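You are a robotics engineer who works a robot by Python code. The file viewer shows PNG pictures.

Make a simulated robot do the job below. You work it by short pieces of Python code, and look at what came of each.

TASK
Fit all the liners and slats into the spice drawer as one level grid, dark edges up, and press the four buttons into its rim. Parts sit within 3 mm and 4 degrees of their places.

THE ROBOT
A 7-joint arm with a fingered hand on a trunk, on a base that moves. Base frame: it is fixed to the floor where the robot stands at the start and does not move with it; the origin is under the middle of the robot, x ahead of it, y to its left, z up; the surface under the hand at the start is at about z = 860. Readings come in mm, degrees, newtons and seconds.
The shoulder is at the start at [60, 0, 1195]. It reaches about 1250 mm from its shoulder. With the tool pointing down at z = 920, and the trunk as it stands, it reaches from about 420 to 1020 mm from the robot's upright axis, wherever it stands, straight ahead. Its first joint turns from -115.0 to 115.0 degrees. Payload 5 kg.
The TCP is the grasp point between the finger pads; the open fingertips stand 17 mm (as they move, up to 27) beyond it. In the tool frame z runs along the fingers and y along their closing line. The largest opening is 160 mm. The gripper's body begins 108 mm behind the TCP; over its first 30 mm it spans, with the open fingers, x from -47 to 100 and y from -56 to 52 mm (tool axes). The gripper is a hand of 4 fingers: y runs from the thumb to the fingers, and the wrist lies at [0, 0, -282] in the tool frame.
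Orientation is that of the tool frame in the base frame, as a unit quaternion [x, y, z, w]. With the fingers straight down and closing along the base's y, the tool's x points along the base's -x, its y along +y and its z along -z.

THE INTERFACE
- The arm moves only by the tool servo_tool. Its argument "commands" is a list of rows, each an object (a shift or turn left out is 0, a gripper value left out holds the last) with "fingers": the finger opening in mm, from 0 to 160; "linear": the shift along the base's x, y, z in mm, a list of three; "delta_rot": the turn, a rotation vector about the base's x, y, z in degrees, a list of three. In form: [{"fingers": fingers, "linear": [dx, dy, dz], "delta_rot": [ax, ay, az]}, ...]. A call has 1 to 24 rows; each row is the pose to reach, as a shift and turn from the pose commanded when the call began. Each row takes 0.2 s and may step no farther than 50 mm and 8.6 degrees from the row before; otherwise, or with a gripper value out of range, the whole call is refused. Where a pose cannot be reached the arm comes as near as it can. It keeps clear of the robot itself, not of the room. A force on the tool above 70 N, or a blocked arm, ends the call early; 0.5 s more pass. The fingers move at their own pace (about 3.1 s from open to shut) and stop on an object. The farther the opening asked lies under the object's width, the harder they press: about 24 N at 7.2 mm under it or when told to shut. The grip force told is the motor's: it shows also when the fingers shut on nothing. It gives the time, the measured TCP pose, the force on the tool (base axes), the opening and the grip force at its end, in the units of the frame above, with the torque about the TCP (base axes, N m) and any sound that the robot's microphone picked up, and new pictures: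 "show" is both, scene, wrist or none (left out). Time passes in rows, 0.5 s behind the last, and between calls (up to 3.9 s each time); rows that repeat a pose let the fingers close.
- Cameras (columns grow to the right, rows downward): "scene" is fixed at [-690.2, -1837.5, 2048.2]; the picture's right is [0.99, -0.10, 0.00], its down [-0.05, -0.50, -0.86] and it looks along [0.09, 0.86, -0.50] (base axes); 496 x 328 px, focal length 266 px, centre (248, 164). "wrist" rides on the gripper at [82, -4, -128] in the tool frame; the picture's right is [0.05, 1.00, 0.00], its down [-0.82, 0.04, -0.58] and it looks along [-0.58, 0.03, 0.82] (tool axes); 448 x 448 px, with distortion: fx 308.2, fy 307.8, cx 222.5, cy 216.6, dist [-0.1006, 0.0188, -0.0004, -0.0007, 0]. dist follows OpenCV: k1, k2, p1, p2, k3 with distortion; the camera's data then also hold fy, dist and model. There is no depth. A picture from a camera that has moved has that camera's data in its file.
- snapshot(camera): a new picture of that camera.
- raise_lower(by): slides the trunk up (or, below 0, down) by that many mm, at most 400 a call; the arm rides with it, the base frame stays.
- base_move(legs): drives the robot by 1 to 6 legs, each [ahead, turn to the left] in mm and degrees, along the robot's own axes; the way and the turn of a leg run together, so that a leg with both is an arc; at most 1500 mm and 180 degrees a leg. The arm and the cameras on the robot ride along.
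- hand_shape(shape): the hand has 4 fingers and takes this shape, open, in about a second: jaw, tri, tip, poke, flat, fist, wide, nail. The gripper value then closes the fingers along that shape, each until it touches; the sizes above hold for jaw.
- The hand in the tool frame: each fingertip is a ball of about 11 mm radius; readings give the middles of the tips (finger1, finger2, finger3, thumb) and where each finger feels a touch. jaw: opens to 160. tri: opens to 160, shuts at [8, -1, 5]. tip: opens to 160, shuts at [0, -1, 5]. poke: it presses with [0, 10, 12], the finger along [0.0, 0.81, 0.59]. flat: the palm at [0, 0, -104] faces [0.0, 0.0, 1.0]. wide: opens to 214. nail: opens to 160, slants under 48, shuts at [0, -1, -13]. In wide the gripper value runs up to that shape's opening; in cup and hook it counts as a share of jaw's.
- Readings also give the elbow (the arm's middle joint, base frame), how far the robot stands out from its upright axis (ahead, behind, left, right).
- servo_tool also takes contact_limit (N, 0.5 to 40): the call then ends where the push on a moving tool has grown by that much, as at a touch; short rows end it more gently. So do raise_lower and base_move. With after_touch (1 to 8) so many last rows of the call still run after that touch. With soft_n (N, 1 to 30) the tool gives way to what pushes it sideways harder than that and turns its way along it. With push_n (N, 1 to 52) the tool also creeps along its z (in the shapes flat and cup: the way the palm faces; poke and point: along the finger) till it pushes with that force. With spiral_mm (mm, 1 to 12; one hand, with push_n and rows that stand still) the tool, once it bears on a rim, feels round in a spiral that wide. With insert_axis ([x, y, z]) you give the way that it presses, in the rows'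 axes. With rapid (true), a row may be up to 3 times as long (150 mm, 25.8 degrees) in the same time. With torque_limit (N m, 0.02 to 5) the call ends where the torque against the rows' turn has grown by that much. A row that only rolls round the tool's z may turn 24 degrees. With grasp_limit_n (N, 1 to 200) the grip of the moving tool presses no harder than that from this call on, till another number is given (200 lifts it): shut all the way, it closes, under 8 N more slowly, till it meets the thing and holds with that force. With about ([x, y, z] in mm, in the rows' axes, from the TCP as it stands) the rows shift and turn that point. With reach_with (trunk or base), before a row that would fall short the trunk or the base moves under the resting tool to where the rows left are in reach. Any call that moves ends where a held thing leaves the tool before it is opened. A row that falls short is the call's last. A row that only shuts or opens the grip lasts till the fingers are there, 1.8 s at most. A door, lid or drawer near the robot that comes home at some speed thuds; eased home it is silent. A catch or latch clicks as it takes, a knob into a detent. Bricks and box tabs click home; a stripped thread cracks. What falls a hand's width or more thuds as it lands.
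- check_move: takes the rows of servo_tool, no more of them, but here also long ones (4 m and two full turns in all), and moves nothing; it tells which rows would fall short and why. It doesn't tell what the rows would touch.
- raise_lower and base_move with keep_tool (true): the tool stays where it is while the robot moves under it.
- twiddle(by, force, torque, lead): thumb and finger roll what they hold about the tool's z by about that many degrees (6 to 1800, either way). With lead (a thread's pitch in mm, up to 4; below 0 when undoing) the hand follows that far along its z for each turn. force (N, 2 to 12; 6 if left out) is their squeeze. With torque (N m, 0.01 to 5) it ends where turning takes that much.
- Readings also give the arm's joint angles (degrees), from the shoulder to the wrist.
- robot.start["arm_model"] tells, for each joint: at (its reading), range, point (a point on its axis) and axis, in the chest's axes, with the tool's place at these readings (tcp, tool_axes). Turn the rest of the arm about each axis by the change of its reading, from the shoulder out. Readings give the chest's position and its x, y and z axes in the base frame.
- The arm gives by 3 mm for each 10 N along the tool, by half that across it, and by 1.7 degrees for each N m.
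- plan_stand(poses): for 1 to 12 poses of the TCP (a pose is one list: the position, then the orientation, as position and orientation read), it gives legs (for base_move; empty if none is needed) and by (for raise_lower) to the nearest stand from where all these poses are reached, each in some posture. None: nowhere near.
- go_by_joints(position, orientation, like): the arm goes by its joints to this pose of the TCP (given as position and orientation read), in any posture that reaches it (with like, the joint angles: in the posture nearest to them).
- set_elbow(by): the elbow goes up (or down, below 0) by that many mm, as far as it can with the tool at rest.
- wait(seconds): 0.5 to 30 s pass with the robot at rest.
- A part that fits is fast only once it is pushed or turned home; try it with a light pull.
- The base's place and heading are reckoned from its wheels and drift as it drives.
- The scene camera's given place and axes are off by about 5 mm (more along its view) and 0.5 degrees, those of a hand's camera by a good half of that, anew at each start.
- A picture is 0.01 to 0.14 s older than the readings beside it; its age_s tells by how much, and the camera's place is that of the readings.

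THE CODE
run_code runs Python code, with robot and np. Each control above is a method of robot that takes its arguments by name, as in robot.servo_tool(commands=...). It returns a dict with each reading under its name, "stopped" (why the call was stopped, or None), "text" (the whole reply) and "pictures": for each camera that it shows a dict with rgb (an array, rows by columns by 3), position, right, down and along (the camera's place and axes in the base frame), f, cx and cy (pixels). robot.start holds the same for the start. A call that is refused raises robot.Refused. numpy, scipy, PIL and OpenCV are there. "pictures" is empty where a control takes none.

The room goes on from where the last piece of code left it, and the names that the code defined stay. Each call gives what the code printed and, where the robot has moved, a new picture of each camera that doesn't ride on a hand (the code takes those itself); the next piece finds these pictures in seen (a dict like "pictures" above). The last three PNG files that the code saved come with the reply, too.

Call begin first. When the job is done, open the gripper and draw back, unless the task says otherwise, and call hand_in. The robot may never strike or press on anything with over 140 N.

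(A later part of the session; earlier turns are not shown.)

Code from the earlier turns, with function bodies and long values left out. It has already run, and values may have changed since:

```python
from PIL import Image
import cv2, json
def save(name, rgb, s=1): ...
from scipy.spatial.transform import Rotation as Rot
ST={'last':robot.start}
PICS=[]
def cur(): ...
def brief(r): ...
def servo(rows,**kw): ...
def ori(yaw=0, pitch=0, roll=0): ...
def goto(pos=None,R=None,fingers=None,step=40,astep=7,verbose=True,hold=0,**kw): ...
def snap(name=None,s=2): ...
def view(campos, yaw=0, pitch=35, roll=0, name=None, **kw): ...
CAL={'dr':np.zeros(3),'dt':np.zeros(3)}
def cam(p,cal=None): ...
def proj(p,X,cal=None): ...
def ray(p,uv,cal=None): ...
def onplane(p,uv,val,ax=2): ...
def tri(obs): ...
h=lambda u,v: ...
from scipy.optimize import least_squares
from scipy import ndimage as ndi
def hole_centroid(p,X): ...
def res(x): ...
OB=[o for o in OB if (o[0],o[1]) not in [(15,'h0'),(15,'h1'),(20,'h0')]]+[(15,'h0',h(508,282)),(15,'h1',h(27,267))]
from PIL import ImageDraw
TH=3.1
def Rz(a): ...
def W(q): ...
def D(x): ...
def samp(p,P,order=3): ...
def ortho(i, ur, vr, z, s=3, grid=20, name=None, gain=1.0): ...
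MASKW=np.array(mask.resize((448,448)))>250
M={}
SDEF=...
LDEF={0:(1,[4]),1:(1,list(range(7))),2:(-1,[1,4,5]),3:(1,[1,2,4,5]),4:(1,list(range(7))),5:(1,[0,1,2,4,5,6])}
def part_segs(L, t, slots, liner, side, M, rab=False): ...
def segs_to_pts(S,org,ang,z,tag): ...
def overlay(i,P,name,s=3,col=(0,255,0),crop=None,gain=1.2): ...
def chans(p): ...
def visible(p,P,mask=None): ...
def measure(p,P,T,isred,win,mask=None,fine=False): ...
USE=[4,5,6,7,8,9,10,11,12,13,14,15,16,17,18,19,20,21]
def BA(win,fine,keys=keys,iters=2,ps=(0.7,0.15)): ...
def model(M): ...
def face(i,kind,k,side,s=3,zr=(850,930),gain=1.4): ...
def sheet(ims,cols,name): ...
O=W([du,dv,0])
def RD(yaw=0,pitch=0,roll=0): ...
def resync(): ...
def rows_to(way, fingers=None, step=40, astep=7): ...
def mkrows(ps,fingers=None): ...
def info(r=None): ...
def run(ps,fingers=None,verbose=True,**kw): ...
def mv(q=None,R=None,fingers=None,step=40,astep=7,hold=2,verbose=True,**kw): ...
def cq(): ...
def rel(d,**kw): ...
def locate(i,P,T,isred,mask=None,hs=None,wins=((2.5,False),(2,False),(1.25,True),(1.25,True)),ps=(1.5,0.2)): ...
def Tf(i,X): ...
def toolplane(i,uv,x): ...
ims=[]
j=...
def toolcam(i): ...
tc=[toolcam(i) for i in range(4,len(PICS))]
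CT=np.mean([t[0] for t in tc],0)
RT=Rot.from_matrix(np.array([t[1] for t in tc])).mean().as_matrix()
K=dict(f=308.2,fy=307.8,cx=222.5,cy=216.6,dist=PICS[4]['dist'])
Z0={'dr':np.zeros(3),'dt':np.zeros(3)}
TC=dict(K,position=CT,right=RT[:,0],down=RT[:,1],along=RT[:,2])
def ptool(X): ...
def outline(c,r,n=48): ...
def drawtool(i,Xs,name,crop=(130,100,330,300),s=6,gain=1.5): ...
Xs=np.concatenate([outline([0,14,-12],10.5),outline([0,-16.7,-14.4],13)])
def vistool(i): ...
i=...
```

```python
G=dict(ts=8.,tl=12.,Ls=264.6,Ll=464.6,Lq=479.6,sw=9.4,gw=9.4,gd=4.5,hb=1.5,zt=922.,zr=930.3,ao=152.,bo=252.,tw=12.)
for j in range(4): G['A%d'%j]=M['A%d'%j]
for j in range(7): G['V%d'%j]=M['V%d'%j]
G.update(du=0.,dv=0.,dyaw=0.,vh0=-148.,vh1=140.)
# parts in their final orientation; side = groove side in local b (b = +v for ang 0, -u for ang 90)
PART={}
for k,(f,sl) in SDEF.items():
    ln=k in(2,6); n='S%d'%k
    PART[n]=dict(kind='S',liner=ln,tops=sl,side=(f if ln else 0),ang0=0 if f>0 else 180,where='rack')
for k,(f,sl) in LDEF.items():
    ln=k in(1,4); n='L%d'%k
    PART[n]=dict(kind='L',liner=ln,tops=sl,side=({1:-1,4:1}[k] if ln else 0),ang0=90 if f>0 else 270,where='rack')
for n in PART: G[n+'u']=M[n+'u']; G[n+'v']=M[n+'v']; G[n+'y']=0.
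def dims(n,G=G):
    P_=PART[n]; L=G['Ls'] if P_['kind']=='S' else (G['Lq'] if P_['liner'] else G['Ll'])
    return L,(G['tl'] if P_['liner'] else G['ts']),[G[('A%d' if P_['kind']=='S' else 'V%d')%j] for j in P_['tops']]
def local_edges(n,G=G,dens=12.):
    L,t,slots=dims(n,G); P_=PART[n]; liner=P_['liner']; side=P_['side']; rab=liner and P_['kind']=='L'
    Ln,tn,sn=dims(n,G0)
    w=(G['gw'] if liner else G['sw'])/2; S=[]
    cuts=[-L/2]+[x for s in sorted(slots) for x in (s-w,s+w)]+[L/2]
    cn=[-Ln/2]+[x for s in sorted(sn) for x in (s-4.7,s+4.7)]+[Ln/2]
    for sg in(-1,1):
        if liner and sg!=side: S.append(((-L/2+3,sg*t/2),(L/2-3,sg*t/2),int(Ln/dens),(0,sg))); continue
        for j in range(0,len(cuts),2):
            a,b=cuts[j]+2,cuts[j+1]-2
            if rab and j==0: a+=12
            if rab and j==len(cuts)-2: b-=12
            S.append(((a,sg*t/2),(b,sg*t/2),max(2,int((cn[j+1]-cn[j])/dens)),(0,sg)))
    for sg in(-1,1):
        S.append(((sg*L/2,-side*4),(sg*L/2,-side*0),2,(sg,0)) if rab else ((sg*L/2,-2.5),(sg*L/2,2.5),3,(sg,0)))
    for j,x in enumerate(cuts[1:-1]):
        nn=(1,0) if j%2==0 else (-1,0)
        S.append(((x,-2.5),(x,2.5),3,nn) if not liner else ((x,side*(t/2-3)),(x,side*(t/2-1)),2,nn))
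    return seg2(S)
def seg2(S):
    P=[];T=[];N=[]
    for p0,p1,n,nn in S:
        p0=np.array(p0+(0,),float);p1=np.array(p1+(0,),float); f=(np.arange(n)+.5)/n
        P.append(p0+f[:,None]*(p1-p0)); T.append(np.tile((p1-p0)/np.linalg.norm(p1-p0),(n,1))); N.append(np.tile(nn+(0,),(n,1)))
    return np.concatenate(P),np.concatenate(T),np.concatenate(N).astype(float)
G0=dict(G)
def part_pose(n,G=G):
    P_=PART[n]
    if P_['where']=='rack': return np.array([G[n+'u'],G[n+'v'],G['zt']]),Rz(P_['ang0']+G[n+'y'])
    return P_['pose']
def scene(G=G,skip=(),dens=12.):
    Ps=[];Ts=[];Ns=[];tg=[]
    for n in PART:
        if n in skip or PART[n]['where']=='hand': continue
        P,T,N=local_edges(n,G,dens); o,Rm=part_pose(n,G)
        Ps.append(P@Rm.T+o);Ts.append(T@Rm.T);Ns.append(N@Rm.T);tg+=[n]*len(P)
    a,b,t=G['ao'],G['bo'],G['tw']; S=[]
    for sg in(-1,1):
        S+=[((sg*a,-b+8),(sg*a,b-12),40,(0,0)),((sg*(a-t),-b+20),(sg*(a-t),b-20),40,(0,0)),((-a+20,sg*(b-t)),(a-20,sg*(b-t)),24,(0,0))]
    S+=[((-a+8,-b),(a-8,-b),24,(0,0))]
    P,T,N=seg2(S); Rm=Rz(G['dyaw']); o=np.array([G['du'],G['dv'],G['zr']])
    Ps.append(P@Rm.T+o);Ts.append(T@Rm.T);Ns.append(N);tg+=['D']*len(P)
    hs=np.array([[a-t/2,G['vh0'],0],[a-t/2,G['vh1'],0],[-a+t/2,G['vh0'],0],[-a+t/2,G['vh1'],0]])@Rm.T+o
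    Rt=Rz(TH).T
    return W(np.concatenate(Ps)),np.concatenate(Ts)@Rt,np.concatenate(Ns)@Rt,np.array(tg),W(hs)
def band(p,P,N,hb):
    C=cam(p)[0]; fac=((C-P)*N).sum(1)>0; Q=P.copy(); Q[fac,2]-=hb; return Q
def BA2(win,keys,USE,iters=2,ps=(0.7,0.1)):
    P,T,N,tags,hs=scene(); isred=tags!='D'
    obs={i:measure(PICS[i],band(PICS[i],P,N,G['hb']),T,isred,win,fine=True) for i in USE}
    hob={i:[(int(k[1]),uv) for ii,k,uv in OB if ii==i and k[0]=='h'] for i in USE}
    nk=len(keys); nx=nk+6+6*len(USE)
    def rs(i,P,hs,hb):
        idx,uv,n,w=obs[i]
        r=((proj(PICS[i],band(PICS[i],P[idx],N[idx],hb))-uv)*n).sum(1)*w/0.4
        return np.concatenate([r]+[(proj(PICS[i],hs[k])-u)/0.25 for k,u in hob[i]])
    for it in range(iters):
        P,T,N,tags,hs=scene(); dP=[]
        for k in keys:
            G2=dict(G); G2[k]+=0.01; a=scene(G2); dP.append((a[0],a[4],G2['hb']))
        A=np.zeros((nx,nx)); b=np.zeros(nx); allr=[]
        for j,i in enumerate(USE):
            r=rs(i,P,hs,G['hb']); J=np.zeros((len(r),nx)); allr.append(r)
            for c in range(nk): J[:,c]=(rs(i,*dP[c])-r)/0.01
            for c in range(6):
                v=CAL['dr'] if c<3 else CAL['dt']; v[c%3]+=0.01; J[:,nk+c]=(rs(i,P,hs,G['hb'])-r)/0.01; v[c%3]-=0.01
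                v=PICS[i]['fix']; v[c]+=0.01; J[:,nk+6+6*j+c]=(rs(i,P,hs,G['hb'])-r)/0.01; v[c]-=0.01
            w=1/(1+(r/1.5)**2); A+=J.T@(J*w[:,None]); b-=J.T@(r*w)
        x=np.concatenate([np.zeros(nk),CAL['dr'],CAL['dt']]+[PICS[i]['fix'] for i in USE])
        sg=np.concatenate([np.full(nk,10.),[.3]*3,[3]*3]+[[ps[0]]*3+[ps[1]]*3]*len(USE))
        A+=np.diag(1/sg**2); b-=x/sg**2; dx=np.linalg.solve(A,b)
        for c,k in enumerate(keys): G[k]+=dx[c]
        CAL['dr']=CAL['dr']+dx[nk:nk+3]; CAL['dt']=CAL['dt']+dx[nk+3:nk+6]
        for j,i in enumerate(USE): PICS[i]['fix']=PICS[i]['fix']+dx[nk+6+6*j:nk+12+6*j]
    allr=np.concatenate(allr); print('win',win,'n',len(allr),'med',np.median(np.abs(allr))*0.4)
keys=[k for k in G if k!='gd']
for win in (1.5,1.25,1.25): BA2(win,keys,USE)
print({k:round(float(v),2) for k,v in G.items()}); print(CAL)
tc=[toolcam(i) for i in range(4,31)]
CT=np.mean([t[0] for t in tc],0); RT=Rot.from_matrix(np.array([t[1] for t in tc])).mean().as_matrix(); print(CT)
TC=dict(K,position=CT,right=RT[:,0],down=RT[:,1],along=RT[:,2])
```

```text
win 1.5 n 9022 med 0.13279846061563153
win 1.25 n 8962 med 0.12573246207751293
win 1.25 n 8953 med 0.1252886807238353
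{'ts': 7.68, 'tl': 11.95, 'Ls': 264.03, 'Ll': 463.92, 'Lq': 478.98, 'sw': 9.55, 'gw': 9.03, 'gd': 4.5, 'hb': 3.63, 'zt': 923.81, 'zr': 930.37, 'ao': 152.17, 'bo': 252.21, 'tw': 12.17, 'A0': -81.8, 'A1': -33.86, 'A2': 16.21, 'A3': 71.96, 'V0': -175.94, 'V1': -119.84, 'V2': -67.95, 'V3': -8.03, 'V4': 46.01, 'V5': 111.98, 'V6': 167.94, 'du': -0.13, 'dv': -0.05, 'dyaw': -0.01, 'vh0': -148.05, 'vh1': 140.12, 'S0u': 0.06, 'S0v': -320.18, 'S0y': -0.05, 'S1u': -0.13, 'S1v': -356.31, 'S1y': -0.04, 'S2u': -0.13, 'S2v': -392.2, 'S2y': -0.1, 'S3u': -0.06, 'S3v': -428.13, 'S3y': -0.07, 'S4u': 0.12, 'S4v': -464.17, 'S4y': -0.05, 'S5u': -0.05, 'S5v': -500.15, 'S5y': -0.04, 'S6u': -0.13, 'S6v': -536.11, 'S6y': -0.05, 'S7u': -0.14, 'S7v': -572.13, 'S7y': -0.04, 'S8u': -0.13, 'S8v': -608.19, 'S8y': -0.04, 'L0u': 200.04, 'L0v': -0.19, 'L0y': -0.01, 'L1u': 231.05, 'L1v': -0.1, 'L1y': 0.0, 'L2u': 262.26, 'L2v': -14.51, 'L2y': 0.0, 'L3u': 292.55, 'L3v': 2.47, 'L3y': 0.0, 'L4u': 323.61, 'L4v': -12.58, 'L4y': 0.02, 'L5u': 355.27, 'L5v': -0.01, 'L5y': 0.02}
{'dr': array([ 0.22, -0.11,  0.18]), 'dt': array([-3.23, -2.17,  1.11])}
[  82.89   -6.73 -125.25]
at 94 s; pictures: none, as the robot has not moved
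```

```python
G.update(ts=7.8,hb=3.4)
def polymask(polys):
    m=Image.new('L',(896,896),255); d=ImageDraw.Draw(m)
    for pl in polys: d.polygon([tuple(x) for x in pl],fill=0)
    return np.array(m.resize((448,448)))>250
POLYJ=[[(0,896),(0,700),(25,560),(20,500),(65,445),(165,430),(235,375),(300,355),(345,335),(400,340),(455,380),(455,440),(405,485),(385,535),(265,595),(295,850),(295,896)],
[(896,345),(800,325),(730,270),(620,245),(550,228),(485,260),(470,300),(462,400),(455,500),(515,565),(625,685),(620,830),(620,896),(896,896)],
[(280,896),(295,860),(400,828),(480,818),(640,825),(640,896)]]
MASKJ=polymask(POLYJ)
def measure2(p,P,T,N,isred,winmm,mask,fine):
    ok,uv=visible(p,P,mask); idx=np.where(ok)[0]
    uv=uv[idx]; t=proj(p,P[idx]+T[idx])-uv; t/=np.linalg.norm(t,axis=1)[:,None]; n=np.c_[-t[:,1],t[:,0]]
    sgn=((proj(p,P[idx]+N[idx])-uv)*n).sum(1); n=n*np.where(sgn<0,-1,1)[:,None]
    dist=np.linalg.norm(P[idx]-cam(p)[0],axis=1); win=np.maximum(winmm*308/dist,1.25); wm=win.max() if len(idx) else 2
    s=np.arange(-np.ceil(wm)-0.5,np.ceil(wm)+0.51,0.125); red,rgb=chans(p)
    Q=uv[:,None,None,:]+s[None,:,None,None]*n[:,None,None,:]+np.array([-0.8,0,0.8])[None,None,:,None]*t[:,None,None,:]
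    f=lambda im:ndi.map_coordinates(im,[Q[...,1],Q[...,0]],order=1).mean(2)
    df=lambda a:a[:,8:]-a[:,:-8]
    gr=-df(f(red)); gc=np.sqrt(sum(df(f(c))**2 for c in rgb))
    g=np.where((isred[idx]&(not fine))[:,None],gr*600,gc); g=ndi.gaussian_filter1d(g,2,axis=1,mode='nearest')
    ss=s[4:-4]; inw=np.abs(ss)[None,:]<=win[:,None]; g=np.where(inw,g,-1e3)
    k=g.argmax(1); sk=ss[k]; good=(np.abs(sk)<win-0.13)&(g.max(1)>4)
    w=np.clip(g.max(1)/20,0.2,1)
    return idx[good],(uv+sk[:,None]*n)[good],n[good],w[good]
def setpose(p,tp,tR):
    # make the picture's camera the one of this tool pose
    p.pop('fix',None); C0,R0_=cam(p); C=tp+tR.apply(CT); Rm=tR.as_matrix()@RT
    p['fix']=np.concatenate([C-C0,Rot.from_matrix(Rm@R0_.T).as_rotvec(degrees=True)])
ST['bias']=(np.array([-2,0.5,-1.]),Rot.from_rotvec([-0.05,0.41,0.14],degrees=True))
def look(mask=None,wins=((3,False),(2,False),(1.2,False),(0.7,True),(0.6,True)),ps=(2.0,0.15),name=None,skip=(),verbose=True,prior=None,only=None):
    i=snap(); p=PICS[i]; p['cmd']=ST['cmd']; c,Rc=ST['cmd']; bp,bR=ST['bias']
    setpose(p,*(prior or (c+bp,bR*Rc))); x0=p['fix'].copy()
    if mask is None: mask=MASKJ
    P,T,N,tags,hs=scene(skip=skip,dens=8.); P=band(p,P,N,G['hb']); isred=tags!='D'
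    if only is not None: k=np.isin(tags,only); P,T,N,isred=P[k],T[k],N[k],isred[k]
    for win,fine in wins:
        idx,uv,n,w=measure2(p,P,T,N,isred,win,mask,fine)
        def rs(x):
            p['fix']=x
            return np.concatenate([((proj(p,P[idx])-uv)*n).sum(1)*w/0.5,(x-x0)/np.array([ps[0]]*3+[ps[1]]*3)])
        s=least_squares(rs,p['fix'].copy(),loss='cauchy',f_scale=1.5); p['fix']=s.x
    sd=np.sqrt(np.diag(np.linalg.inv(s.jac.T@s.jac)))
    vp,vR=vistool(i); ST['bias']=(vp-c,vR*Rc.inv()); ST['vis']=(vp,vR); ST['pic']=i
    if verbose: print('  look',i,'D',D(vp),'bias',(vp-c)@Rz(TH),ST['bias'][1].as_rotvec(degrees=True)@Rz(TH),'n',len(idx),'med %.2f'%(np.median(np.abs(s.fun))*.5),'sd',sd)
    if name: overlay(i,P[visible(p,P,mask)[0]],name,2)
    return D(vp),vR
def go(q=None,R=None,**kw):
    # go to a true pose, using the last bias
    bp,bR=ST['bias']; c,Rc=ST['cmd']
    return mv(None if q is None else D(W(q)-bp),None if R is None else bR.inv()*R,**kw)
def tq(): return D(ST['cmd'][0]+ST['bias'][0])
def tR(): return ST['bias'][1]*ST['cmd'][1]
r=robot.hand_shape(shape='jaw'); ST['last']=r
go([200,0,1000],RD(-90,0,0),fingers=12,hold=12)
look(name='w.png')
print(ST['last']['text'])
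print(RD(-90,0,5).apply([0,-17,4])@Rz(TH),RD(-90,0,5).apply([0,14.5,6])@Rz(TH))
```

```text
t99 D [ 199.81   -1.58 1001.9 ] err [-2.16 -0.97  0.9 ] [ 0.13  0.41 -0.04] F [-0.13 -0.02 -0.05] T [ 0.01 -0.   -0.04] w 12.7 g 0.1 
  look 35 D [ 200.48   -0.9  1001.75] bias [-1.49 -0.29  0.75] [0.02 0.28 0.25] n 285 med 0.14 sd [0.31 0.17 0.25 0.04 0.09 0.02]
t: 98.8
position: [716.5, 61.1, 1001.9]
orientation: [0.689, 0.725, 0.001, -0.001]
contact_force: [-0.4, 0.0, -1.0]
mean force: [-0.13, -0.03, -0.05]
ft_torque: [0.01, 0.0, -0.04]
grip_width: 12.7
grasp_force: 0.1
shape: jaw
fingertips: [[30.1, 16.2, 5.5], [0.0, 16.3, 6.3], [-30.9, 15.8, 6.2], [0.2, -19.4, 3.9]]
joint angles: [42.4, 63.6, 76.4, 103.1, -66.1, 72.0, 50.6]
elbow: [422.2, -271.8, 1408.7]
joints allow a turn about the tool's z of: [220.0, -220.0]
trunk travel left (down, up): [-550.0, 440.0]
robot x, y, heading: [1.1, 0.4, 0.1]
stands out: [787.0, 310.0, 350.0, 368.0]
chest position: [0.6, 0.3, 1194.9]
chest axes: [[1.0, 0.0, -0.0001], [0.0, 1.0, 0.0], [0.0001, 0.0, 1.0]]
[-16.59  -0.    -5.47] [14.97  0.   -4.71]
at 99 s; pictures: scene, w.png
```

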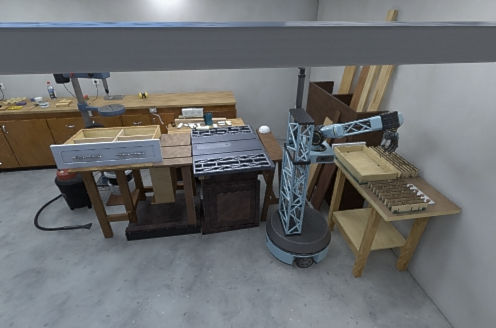

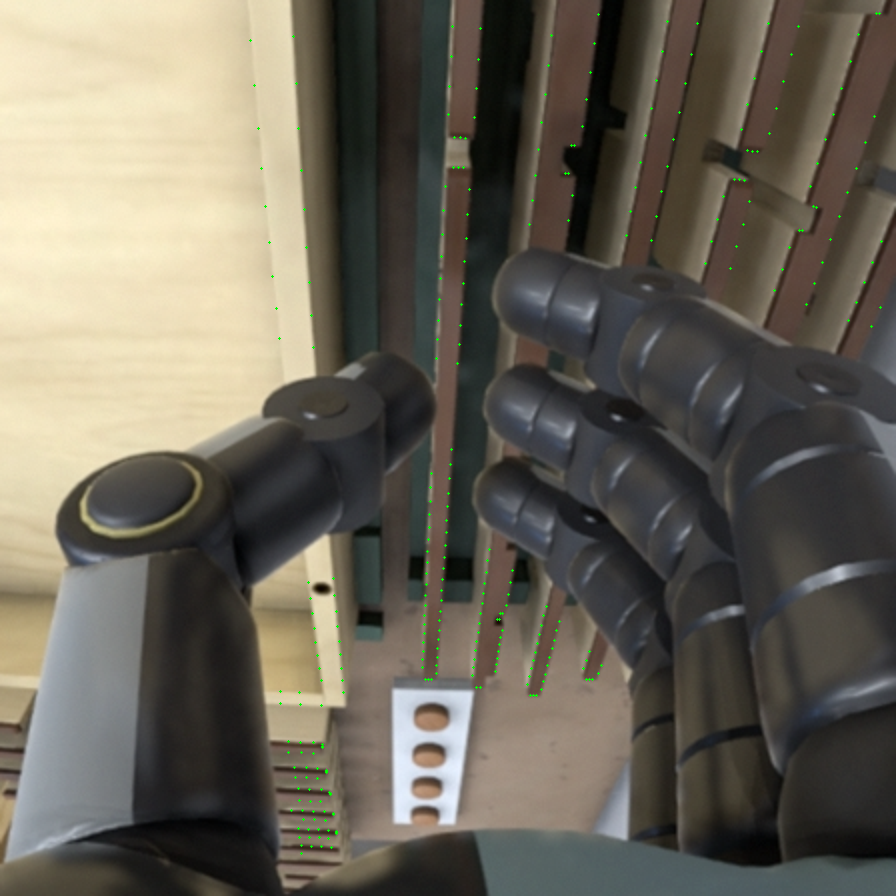

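```python
GP=np.array([0,0.5,5.])
def gp2tcp(g,R): return np.array(g,float)-R.apply(GP)@Rz(TH)
def gogp(g,R,**kw): return go(gp2tcp(g,R),R,**kw)
def gpnow(): return tq()+tR().apply(GP)@Rz(TH)
def FD(r=None):
    r=r or ST['last']; return np.array(r.get('mean force',r['contact_force']))@Rz(TH)
R=RD(-90,0,6); zt=G['zt']
gogp([200,0,zt+25],R,fingers=9,hold=5); look()
gogp([200,0,zt+16],R); look()
gogp([200,0,zt+12],R); look(); print(gpnow())
for k in range(18):
    r=rel([0,0,-1],hold=3,verbose=False); F=FD()
    print(round(gpnow()[2]-zt,1),F,r['grip_width'],r['grasp_force'],r.get('touch'))
    if F[2]>6: break
look(name='w.png'); print(ST['vis'][0]); print(r['fingertips'])
```

```text
t100 D [198.36  -0.6  952.1 ] err [-2.1  -0.89 -0.88] [0.1  0.35 0.24] F [ 0.2   0.22 -0.22] T [-0.04  0.01 -0.02] w 8.6 g 0.1 
  look 36 D [198.78  -0.56 952.52] bias [-1.69 -0.85 -0.47] [0.1  0.24 0.31] n 255 med 0.15 sd [0.25 0.16 0.25 0.04 0.09 0.02]
t101 D [198.62  -1.41 944.1 ] err [-2.05 -2.27 -1.09] [ 0.22  0.48 -0.18] F [ 0.08 -0.26 -0.01] T [-0.04  0.   -0.02] w 8.6 g 0.1 
  look 37 D [199.04  -0.64 943.55] bias [-1.63 -1.49 -1.64] [ 0.13  0.22 -0.07] n 248 med 0.13 sd [0.22 0.14 0.24 0.04 0.09 0.02]
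t102 D [198.91   0.17 942.3 ] err [-1.7  -1.32 -0.07] [ 0.3   0.38 -0.08] F [-0.32 -0.12 -0.2 ] T [-0.02  0.01 -0.02] w 8.6 g 0.1 
  look 38 D [199.34   0.36 941.61] bias [-1.27 -1.13 -0.76] [0.19 0.17 0.04] n 244 med 0.14 sd [0.23 0.14 0.24 0.04 0.1  0.02]
[200.36   0.36 936.69]
11.9 [-0.   -0.02  0.02] 8.6 0.1 None
10.9 [-0.33  0.05  0.37] 8.6 0.1 None
9.9 [-0.38  0.1   0.11] 8.6 0.0 None
8.9 [ 0.35 -0.07  0.01] 8.6 0.1 None
7.9 [-0.07 -0.12  0.29] 8.6 0.1 None
6.9 [-0.28  0.24  0.16] 8.6 0.1 None
5.9 [-0.64  0.28  0.05] 8.6 0.0 None
4.9 [-0.07 -0.22  0.41] 8.6 0.1 None
3.9 [-0.35 -0.04  0.66] 10.0 0.1 [None, None, [-30.5, 27.4, 9.1], None]
2.9 [-0.82 -0.3   1.47] 9.1 0.1 [[31.4, 27.1, 9.5], None, [-29.9, 26.8, 9.0], None]
1.9 [-1.26  0.1   2.24] 8.4 0.1 [[30.0, 27.2, 9.6], [-0.4, 26.8, 8.5], [-29.8, 26.8, 8.9], None]
0.9 [-1.99  0.08  4.45] 9.2 0.1 [[30.0, 28.4, 8.2], [1.2, 28.4, 8.3], [-29.5, 28.1, 7.7], None]
-0.1 [-2.26  0.39  4.53] 9.7 0.0 [[30.4, 27.4, 6.5], [-0.2, 30.8, 7.0], [-29.9, 30.2, 7.4], None]
-1.1 [-3.11  0.28  5.32] 8.9 0.2 [[29.8, 30.0, 7.5], [0.2, 29.7, 7.3], [-30.0, 30.5, 7.1], None]
-2.1 [-3.69  0.21  7.49] 9.1 0.0 [[29.8, 30.2, 5.7], [-0.2, 29.6, 6.6], [-30.0, 28.9, 5.4], None]
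  look 39 D [198.19   1.26 929.26] bias [-2.41 -0.23  1.89] [0.06 0.2  0.02] n 169 med 0.19 sd [0.24 0.14 0.21 0.04 0.1  0.02]
[714.73  63.84 929.26]
[[30.2, 14.4, 5.8], [0.2, 13.1, 5.8], [-30.6, 14.8, 6.6], [-0.1, -16.9, 4.5]]
at 116 s; pictures: scene, w.png
```

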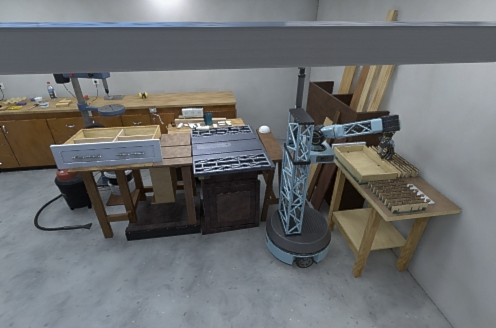

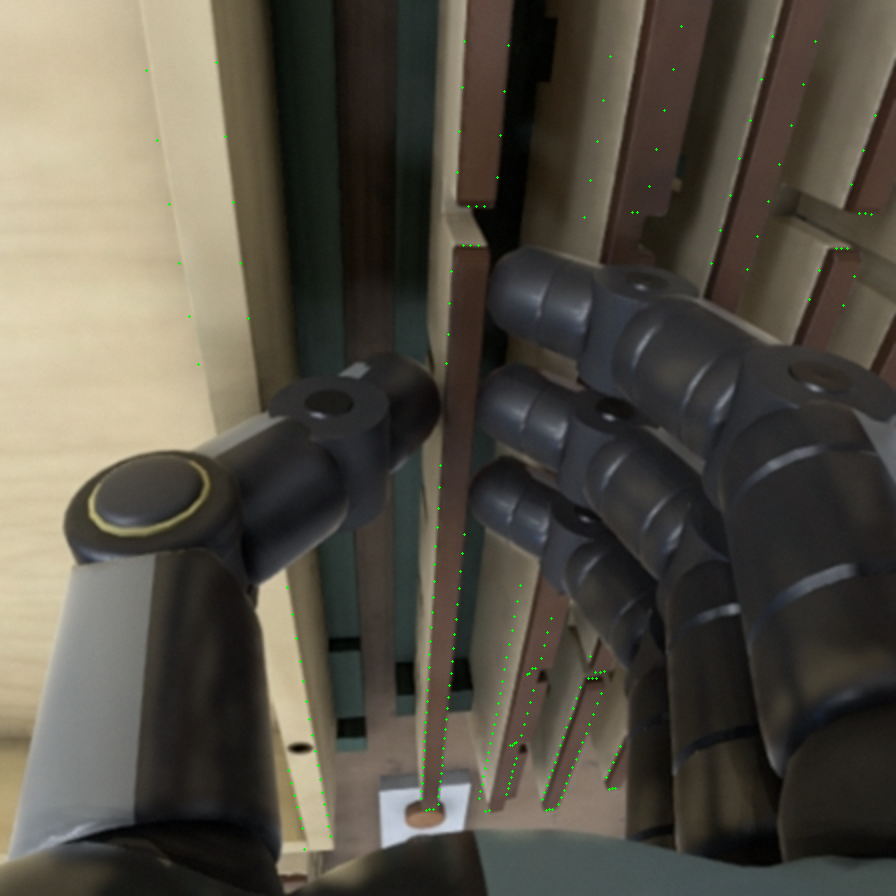

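```python
ST['bias']=(W([-1.3,-1.1,-0.8])-O,ST['bias'][1])
for d in [[-1,0,0],[-1,0,0],[-1,0,0],[-1,0,-1],[-1,0,-1],[-1,0,-1]]:
    r=rel(d,hold=3,verbose=False); F=FD()
    print(gpnow()-[200,0,zt],F,r['grip_width'],r['grasp_force'],r.get('touch'))
    if F[2]>10 or abs(F[0])>6: break
look(name='w.png',skip=('L0','L1'),wins=((4,False),(2,False),(1.2,False),(0.7,True))); print(r['fingertips'])
```

```text
[-0.67  0.38 -2.16] [-2.97  0.61  5.3 ] 9.2 0.0 [[29.7, 29.9, 5.9], [0.2, 32.1, 6.6], [-30.4, 31.9, 6.1], None]
[-1.67  0.38 -2.16] [-2.5   0.65  4.36] 9.1 0.1 [[29.5, 31.7, 5.3], [-0.3, 31.4, 4.9], [-29.8, 31.4, 4.0], None]
[-2.67  0.38 -2.16] [-0.9  -0.23  1.96] 8.1 0.0 [[30.1, 28.8, 4.9], [-0.4, 28.5, 4.8], [-29.9, 27.7, 4.4], None]
[-3.67  0.38 -3.16] [-0.1  -0.06  1.44] 9.1 0.1 [[30.4, 29.5, 4.6], [0.1, 27.1, 4.9], [-29.4, 26.9, 3.6], None]
[-4.67  0.38 -4.16] [0.36 0.48 3.28] 9.5 0.2 [None, [0.3, 31.8, 2.8], [-30.0, 31.2, 3.2], [0.3, -42.2, -11.2]]
[-5.67  0.38 -5.16] [ 1.47 -0.62  4.6 ] 8.3 0.2 [[30.8, 28.4, 3.5], [-0.9, 21.7, 4.3], [-29.7, 24.6, 3.7], [0.0, -42.0, -11.9]]
  look 40 D [193.7    0.84 925.48] bias [-0.91 -0.65  1.11] [ 0.16  0.25 -0.05] n 88 med 0.17 sd [0.37 0.2  0.26 0.05 0.15 0.03]
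[[29.6, 15.0, 6.6], [-0.4, 14.9, 5.7], [-29.9, 14.8, 5.9], [-0.3, -16.9, 3.6]]
at 123 s; pictures: scene, w.png
```

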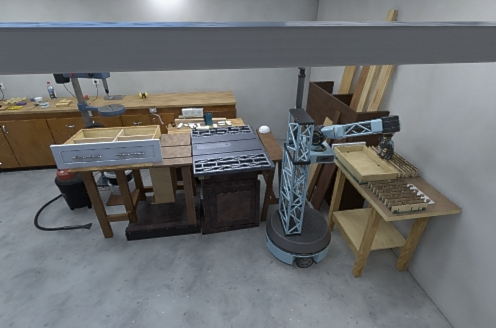

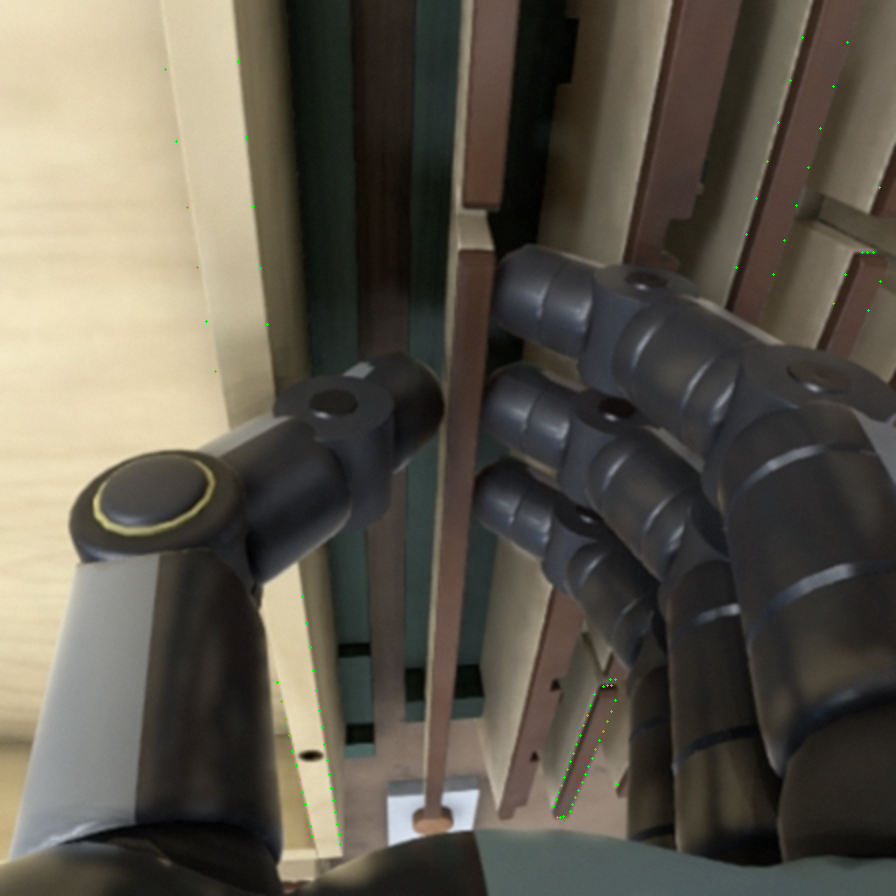

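```python
r=rel([0.7,0,0.5],hold=1)
r=mv(fingers=0,hold=6); print(r['fingertips'],r.get('touch'))
snap('w.png')
r=rel([0.5,0,5],hold=2,step=2); print(r['fingertips'],r.get('touch'))
r=rel([2,0,6],hold=2,step=2); print(r['fingertips'],r.get('touch'))
snap('w2.png')
r=robot.wait(seconds=5); ST['last']=r; info(); print(r['fingertips'],r.get('touch'))
snap('w3.png')
```

```text
t124 D [193.68   1.76 925.6 ] err [-1.62  0.27  0.73] [ 0.13  0.22 -0.01] F [ 2.28 -0.42  3.9 ] T [-0.    0.11  0.02] w 9.0 g 0.0 
t126 D [194.5    2.01 923.8 ] err [-0.81  0.52 -1.07] [ 0.13  0.06 -0.09] F [ 1.4  -0.21  1.21] T [ 0.01 -0.08  0.  ] w 4.2 g 24.2 
[[29.6, 13.2, 6.0], [-0.1, 12.6, 6.4], [-30.1, 12.8, 6.3], [0.0, -12.0, 3.7]] [[30.4, 4.4, 5.2], [-0.5, 5.7, 6.0], [-30.3, 5.5, 6.6], [0.3, -2.6, 3.2]]
t128 D [194.65  -0.7  930.1 ] err [-1.15 -2.19  0.23] [ 0.21  0.14 -0.08] F [ 0.63  0.14 -1.06] T [ 0.01 -0.01  0.01] w 4.2 g 24.1 
[[29.6, 13.2, 6.0], [-0.1, 12.6, 6.4], [-30.1, 12.8, 6.3], [-0.5, -13.4, 4.3]] [[29.7, 5.0, 5.0], [0.2, 4.4, 6.0], [-30.0, 5.1, 5.3], [-0.4, -3.3, 3.6]]
t129 D [196.22  -1.38 934.4 ] err [-1.59 -2.87 -1.47] [ 0.13  0.38 -0.01] F [-0.22  0.15 -1.43] T [-0.02  0.01 -0.01] w 4.2 g 23.6 
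[[29.6, 13.2, 6.0], [-0.1, 12.6, 6.4], [-30.1, 12.8, 6.3], [-0.5, -11.8, 3.8]] [[30.1, 5.3, 5.6], [-0.4, 5.5, 5.5], [-29.3, 4.3, 5.3], [-0.3, -3.7, 4.3]]
t134 D [196.32  -1.39 934.8 ] err [-1.49 -2.88 -1.07] [ 0.13  0.38 -0.01] F [-0.09  0.08 -1.47] T [-0.01  0.02  0.02] w 3.9 g 24.2 
[[29.6, 13.2, 6.0], [-0.1, 12.6, 6.4], [-30.1, 12.8, 6.3], [-0.5, -11.8, 3.8]] [[30.1, 4.3, 5.0], [0.3, 4.7, 6.0], [-29.8, 5.3, 6.5], [0.2, -2.7, 4.1]]
at 134 s; pictures: scene, w.png, w2.png, w3.png
```

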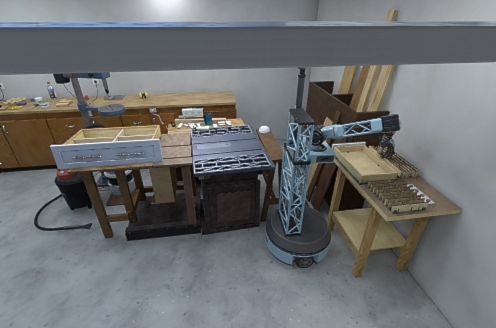

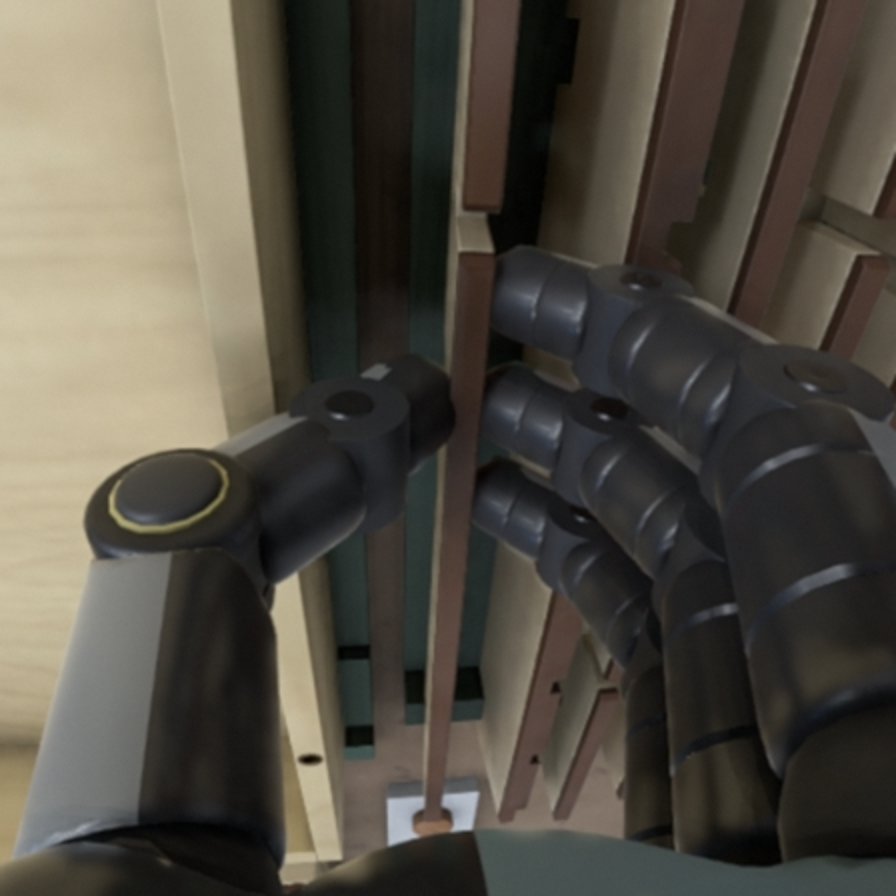

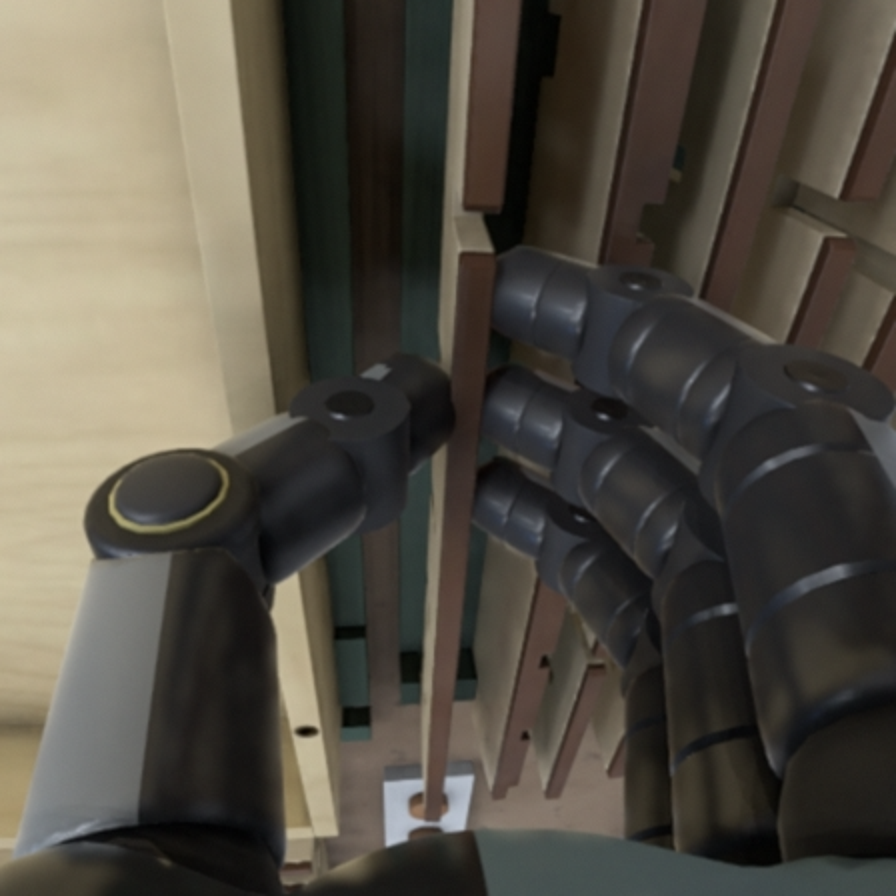

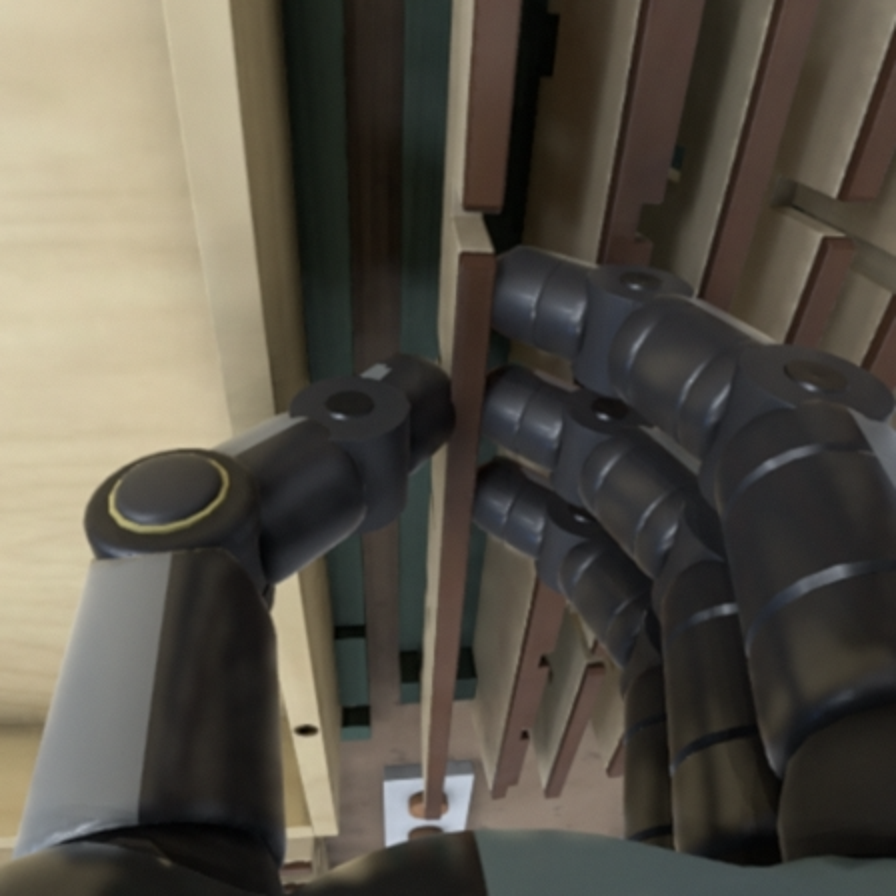

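```python
HH=60.
POLYH=[[(0,896),(0,700),(60,560),(70,500),(100,455),(200,440),(280,385),(345,365),(385,345),(425,345),(458,385),(458,435),(412,480),(408,520),(280,590),(305,850),(305,896)],
[(896,360),(790,330),(700,275),(600,255),(525,235),(492,255),(486,300),(482,375),(476,470),(470,510),(530,570),(620,680),(620,830),(620,896),(896,896)],
[(280,896),(295,865),(400,834),(480,822),(640,828),(640,896)]]
MASKH=polymask(POLYH)
BOT={}
for n,P_ in PART.items():
    BOT[n]=[] if P_['liner'] else [j for j in range(4 if P_['kind']=='S' else 7) if j not in P_['tops']]
def held_edges(n,camloc):
    # edges of part n in its own frame (origin: top centre), as seen from camloc (same frame)
    P,T,N=local_edges(n,G,6.); fac=((camloc-P)*N).sum(1)>0; P=P.copy(); P[fac,2]-=G['hb']; kind=np.zeros(len(P),int)
    L,t,slots=dims(n); sg=np.sign(camloc[1])
    if abs(camloc[1])>t/2+3:
        bs=[G[('A%d' if PART[n]['kind']=='S' else 'V%d')%j] for j in (PART[n]['tops'] if (PART[n]['liner'] and PART[n]['side']==sg) else BOT[n])]
        a=np.arange(-L/2+3,L/2-2,6.); a=np.array([x for x in a if all(abs(x-s)>7 for s in bs)])
        Pb=np.c_[a,np.full(len(a),sg*t/2),np.full(len(a),-HH)]
        P=np.r_[P,Pb]; T=np.r_[T,np.tile([1.,0,0],(len(a),1))]; N=np.r_[N,np.tile([0,0,-1.],(len(a),1))]; kind=np.r_[kind,np.ones(len(a),int)]
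    return P,T,N,kind
def hpose(x,base):
    o,Rm=base; return o+x[:3],Rot.from_rotvec(x[3:],degrees=True).as_matrix()@Rm
def fit_held(i,wins=((2.0,False),(1.2,False),(0.7,True),(0.6,True)),sig=(0.5,2,0.7,3,0.2,0.5),name=None,verbose=True,scan=True):
    p=PICS[i]; n=ST['held']; base=ST['hbase']; vp,vR=vistool(i); Rv=vR.as_matrix(); x=ST['hx'].copy(); sig=np.array(sig,float)
    def wpts(x,P):
        o,Rm=hpose(x,base); return (P@Rm.T+o)@Rv.T+vp
    def edges(x):
        o,Rm=hpose(x,base); P,T,N,kind=held_edges(n,(CT-o)@Rm); return P,T@Rm.T@Rv.T,N@Rm.T@Rv.T,kind
    for it,(win,fine) in enumerate(wins):
        P,T,N,kind=edges(x)
        if it==2 and scan:   # scan the roll for the bottom edge
            best=[]
            for dr in np.arange(-7,7.01,0.25):
                x2=x.copy(); x2[3]+=dr; P2,T2,N2,k2=edges(x2)
                if not k2.any(): continue
                Q=wpts(x2,P2[k2==1]); ok,uv=visible(p,Q,MASKH); uv=uv[ok]
                if len(uv)<4: continue
                f=lambda du:np.stack([ndi.map_coordinates(c,[uv[:,1],uv[:,0]+du],order=1) for c in chans(p)[1]],1)
                best.append((np.minimum(np.linalg.norm(f(0.7)-f(-0.7),axis=1),40).mean()*np.exp(-dr**2/100),dr))
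            if best: x[3]+=max(best)[1]; P,T,N,kind=edges(x)
        if it<2: k=kind==0; P,T,N,kind=P[k],T[k],N[k],kind[k]
        idx,uv,nn,w=measure2(p,wpts(x,P),T,N,kind==0,win,MASKH,fine); xs=x.copy()
        def rs(y):
            pr=y/sig
            if it<2: pr[3]=(y[3]-xs[3])/0.05
            return np.concatenate([((proj(p,wpts(y,P[idx]))-uv)*nn).sum(1)*w/0.5,pr])
        s=least_squares(rs,x,loss='cauchy',f_scale=1.5); x=s.x
    ST['hx']=x; o,Rm=hpose(x,base); sd=np.sqrt(np.diag(np.linalg.inv(s.jac.T@s.jac)))
    if verbose: print('  held',n,'x',x,'o',o,'n',len(idx),'bot',int((kind[idx]==1).sum()),'med %.2f'%(np.median(np.abs(s.fun))*.5),'sd',sd)
    Q=wpts(x,P); return Q[visible(p,Q,MASKH)[0]]
def held_mask(i):
    p=PICS[i]; vp,vR=vistool(i); o,Rm=hpose(ST['hx'],ST['hbase']); L,t,_=dims(ST['held'])
    Q=np.array([[a,b,z] for a in np.linspace(-L/2,L/2,40) for b in(-t/2-1,t/2+1) for z in(0,-HH)])@Rm.T+o
    qq=(Q-CT)@RT; Q=Q[(qq[:,2]>0)&(np.hypot(qq[:,0],qq[:,1])<1.2*qq[:,2])]
    m=np.zeros((448,448),np.uint8); cv2.fillConvexPoly(m,cv2.convexHull(ptool(Q).astype(np.float32)).astype(np.int32),1)
    return MASKH&MASKJ&~ndi.binary_dilation(m>0,iterations=4)
def take(n,vp,vR,pose=None):
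    o,Rm=pose or part_pose(n); o=W(o); Rm=Rz(TH)@Rm
    ST['held']=n; ST['hbase']=(vR.inv().apply(o-vp),vR.inv().as_matrix()@Rm); ST['hx']=np.zeros(6); PART[n]['where']='hand'
def held_world(vp=None,vR=None):
    if vp is None: vp,vR=ST['vis']
    o,Rm=hpose(ST['hx'],ST['hbase']); return D(vp+vR.apply(o)),Rz(TH).T@vR.as_matrix()@Rm
def show_held():
    o,Rm=held_world(); L=dims(ST['held'])[0]
    e0=o+Rm@[-L/2,0,-HH]; e1=o+Rm@[L/2,0,-HH]
    print('  part top',o,'bottom ends',e0,e1,'lean %.2f'%np.degrees(np.arcsin(Rm[2,1])))
def lookh(name=None,skip=(),verbose=True,scan=True,**kw):
    i=snap(); p=PICS[i]; c,Rc=ST['cmd']; bp,bR=ST['bias']; setpose(p,c+bp,bR*Rc)
    Qh=fit_held(i,verbose=verbose,scan=scan); m=held_mask(i); PICS.pop()
    _snap=globals()['snap']; globals()['snap']=lambda:(PICS.append(p),len(PICS)-1)[1]
    try: look(mask=m,skip=skip,verbose=verbose,**kw)
    finally: globals()['snap']=_snap
    if verbose: show_held()
    if name:
        o,Rm=held_world(); P,T,N,kind=held_edges(ST['held'],(D(cam(p)[0])-o)@Rm); Qh=W(P@Rm.T+o); Qh=Qh[visible(p,Qh,MASKH)[0]]
        P,T,N,tags,hs=scene(skip=skip,dens=8.); P=band(p,P,N,G['hb']); overlay(i,np.r_[Qh,P[visible(p,P,m)[0]]],name,2)
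    return held_world()
vp,vR=vistool(40); take('L0',vp+[0.7,0,-0.3],vR,(np.array([195.5,G['L0v'],G['zt']]),Rz(90)))
print(ST['hbase'])
ST['bias']=(W([-1.0,-1.5,-0.8])-O,ST['bias'][1])
lookh('w.png',skip=('L1',),wins=((4,False),(2,False),(1.2,False),(0.7,True)))
```

```text
(array([-0.99,  0.96,  1.48]), array([[ 1.  ,  0.  ,  0.  ],
       [ 0.  , -0.99,  0.1 ],
       [ 0.  , -0.1 , -0.99]]))
  held L0 x [-0.24  1.31 -0.45 -2.6   0.09  0.05] o [-1.23  2.27  1.03] n 127 bot 36 med 0.13 sd [0.22 0.05 0.58 0.08 0.13 0.02]
  look 44 D [196.11   0.04 935.37] bias [-1.69 -1.45 -0.49] [ 0.15  0.3  -0.04] n 91 med 0.15 sd [0.32 0.2  0.24 0.04 0.12 0.03]
  part top [198.48  -1.2  934.58] bottom ends [ 201.05 -233.07  874.3 ] [201.25 230.85 874.98] lean -2.55
at 134 s; pictures: w.png
```

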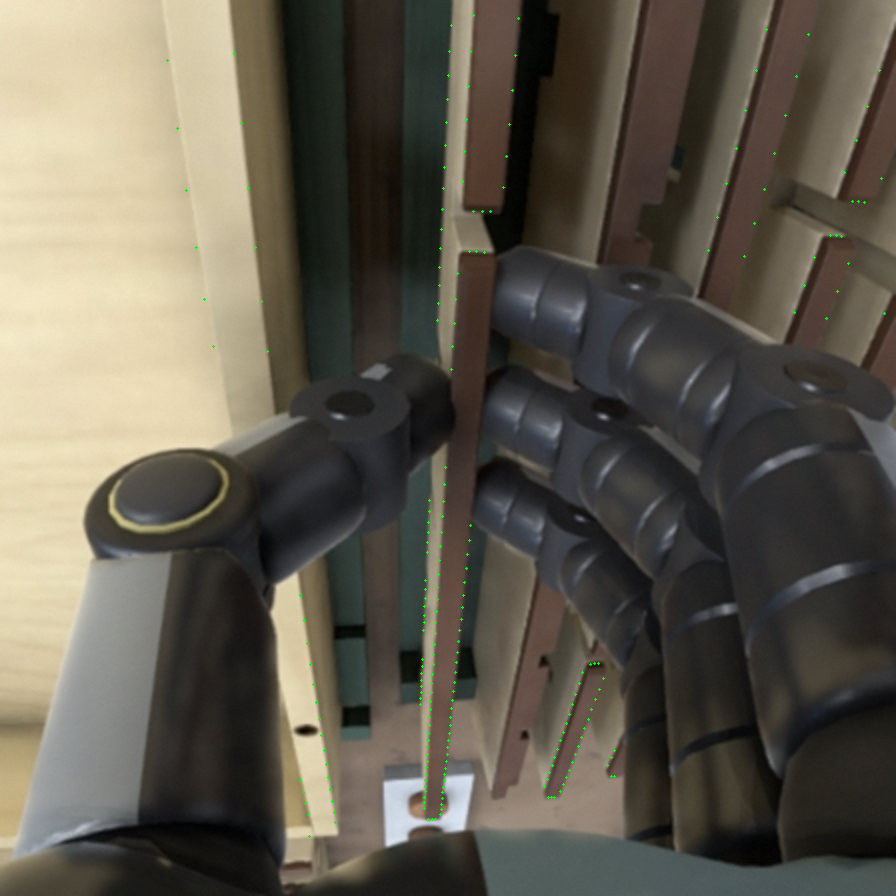

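```python
r=rel([-1.2,0,-8],step=2)
r=rel([0,0,-2.5],step=1)
r=mv(fingers=9,hold=5)
PART['L0']['where']='rack'; ST['held']=None
r=rel([2,0,6],step=2,hold=0)
r=rel([2,0,24],step=8)
look(name='w.png')
```

```text
t135 D [195.63   0.75 926.1 ] err [-0.97 -0.74 -1.77] [ 0.13  0.22 -0.01] F [ 1.03 -0.22 -1.48] T [-0.01 -0.04 -0.05] w 3.9 g 24.6 
t136 D [194.14  -0.87 925.2 ] err [-2.46 -2.36 -0.17] [ 0.13  0.22 -0.01] F [-0.34 -0.13 -0.52] T [-0.01 -0.07  0.  ] w 3.9 g 24.1 
t139 D [193.78  -0.15 925.3 ] err [-2.83 -1.64 -0.07] [ 0.13  0.22 -0.01] F [-2.32 -0.04  0.37] T [-0.02 -0.08 -0.05] w 9.7 g 0.1 
t140 D [195.64   0.95 929.5 ] err [-2.96 -0.54 -1.87] [ 0.13  0.22 -0.01] F [-0.18  0.31 -0.4 ] T [-0.   -0.01  0.01] w 9.9 g 0.0 
t141 D [198.65   0.99 955.5 ] err [-1.96 -0.5   0.13] [ 0.13  0.22 -0.01] F [ 0.34 -0.13  0.2 ] T [ 0.01 -0.01  0.  ] w 10.4 g 0.1 
  look 45 D [197.91   0.69 953.76] bias [-2.69 -0.8  -1.61] [ 0.2  -1.    0.04] n 200 med 0.29 sd [0.33 0.18 0.33 0.05 0.12 0.02]
at 141 s; pictures: scene, w.png
```

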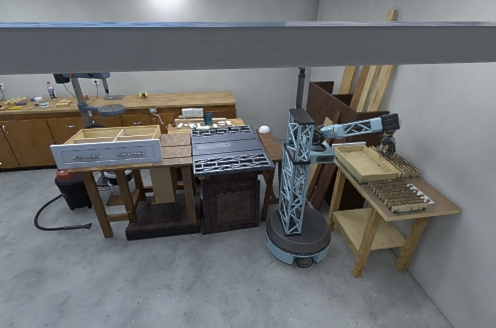

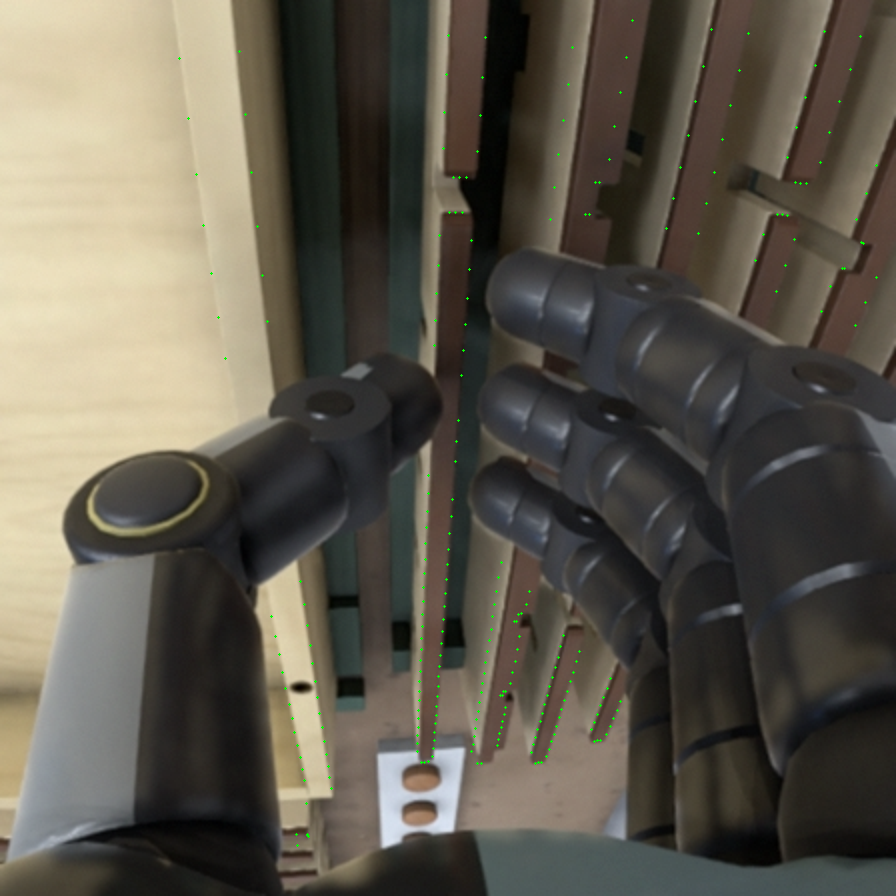

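```python
ST['bias']=(W([-1.6,-0.8,-0.8])-O,Rot.from_rotvec([0.13,0.22,0],degrees=True))
rel([0,0,40],hold=0,verbose=False)
go([225,-150,990],RD(-90,25,0),fingers=100,hold=8)
MASKO=MASKW&polymask([[(0,300),(300,330),(300,896),(0,896)],[(896,230),(620,230),(620,896),(896,896)]])
look(mask=MASKO,name='w.png',skip=('L0','L1'))
save('w2.png',np.clip(PICS[-1]['rgb'][150:330,120:340]*1.8,0,255),5)
print(ST['last']['text'])
```

```text
t145 D [ 223.94 -149.6   989.5 ] err [-2.66 -0.4  -1.3 ] [ 0.32  0.03 -0.07] F [-0.07 -0.33  0.06] T [0.01 0.03 0.01] w 97.0 g 0.0 
  look 46 D [ 224.25 -150.67  990.05] bias [-2.35 -1.47 -0.75] [ 0.08  0.06 -0.  ] n 146 med 0.13 sd [0.5  0.49 0.21 0.11 0.13 0.04]
t: 144.6
position: [748.6, -85.4, 989.5]
orientation: [0.671, 0.708, 0.151, -0.157]
contact_force: [-0.1, 0.5, 0.1]
mean force: [-0.05, -0.33, 0.06]
ft_torque: [0.01, 0.03, 0.01]
grip_width: 97.0
grasp_force: 0.0
shape: jaw
fingertips: [[30.6, 60.4, 6.3], [0.3, 60.3, 5.9], [-30.1, 60.4, 5.8], [-0.3, -61.5, 3.3]]
joint angles: [60.4, 78.6, 83.9, 92.6, -55.7, 72.5, 23.0]
elbow: [338.6, -408.0, 1288.0]
joints allow a turn about the tool's z of: [220.0, -200.0]
trunk travel left (down, up): [-550.0, 440.0]
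robot x, y, heading: [1.1, 0.4, 0.1]
stands out: [842.0, 310.0, 350.0, 495.0]
chest position: [0.9, -0.3, 1195.7]
chest axes: [[1.0, 0.0, -0.0001], [0.0, 1.0, 0.0001], [0.0001, -0.0001, 1.0]]
at 145 s; pictures: scene, w.png, w2.png
```

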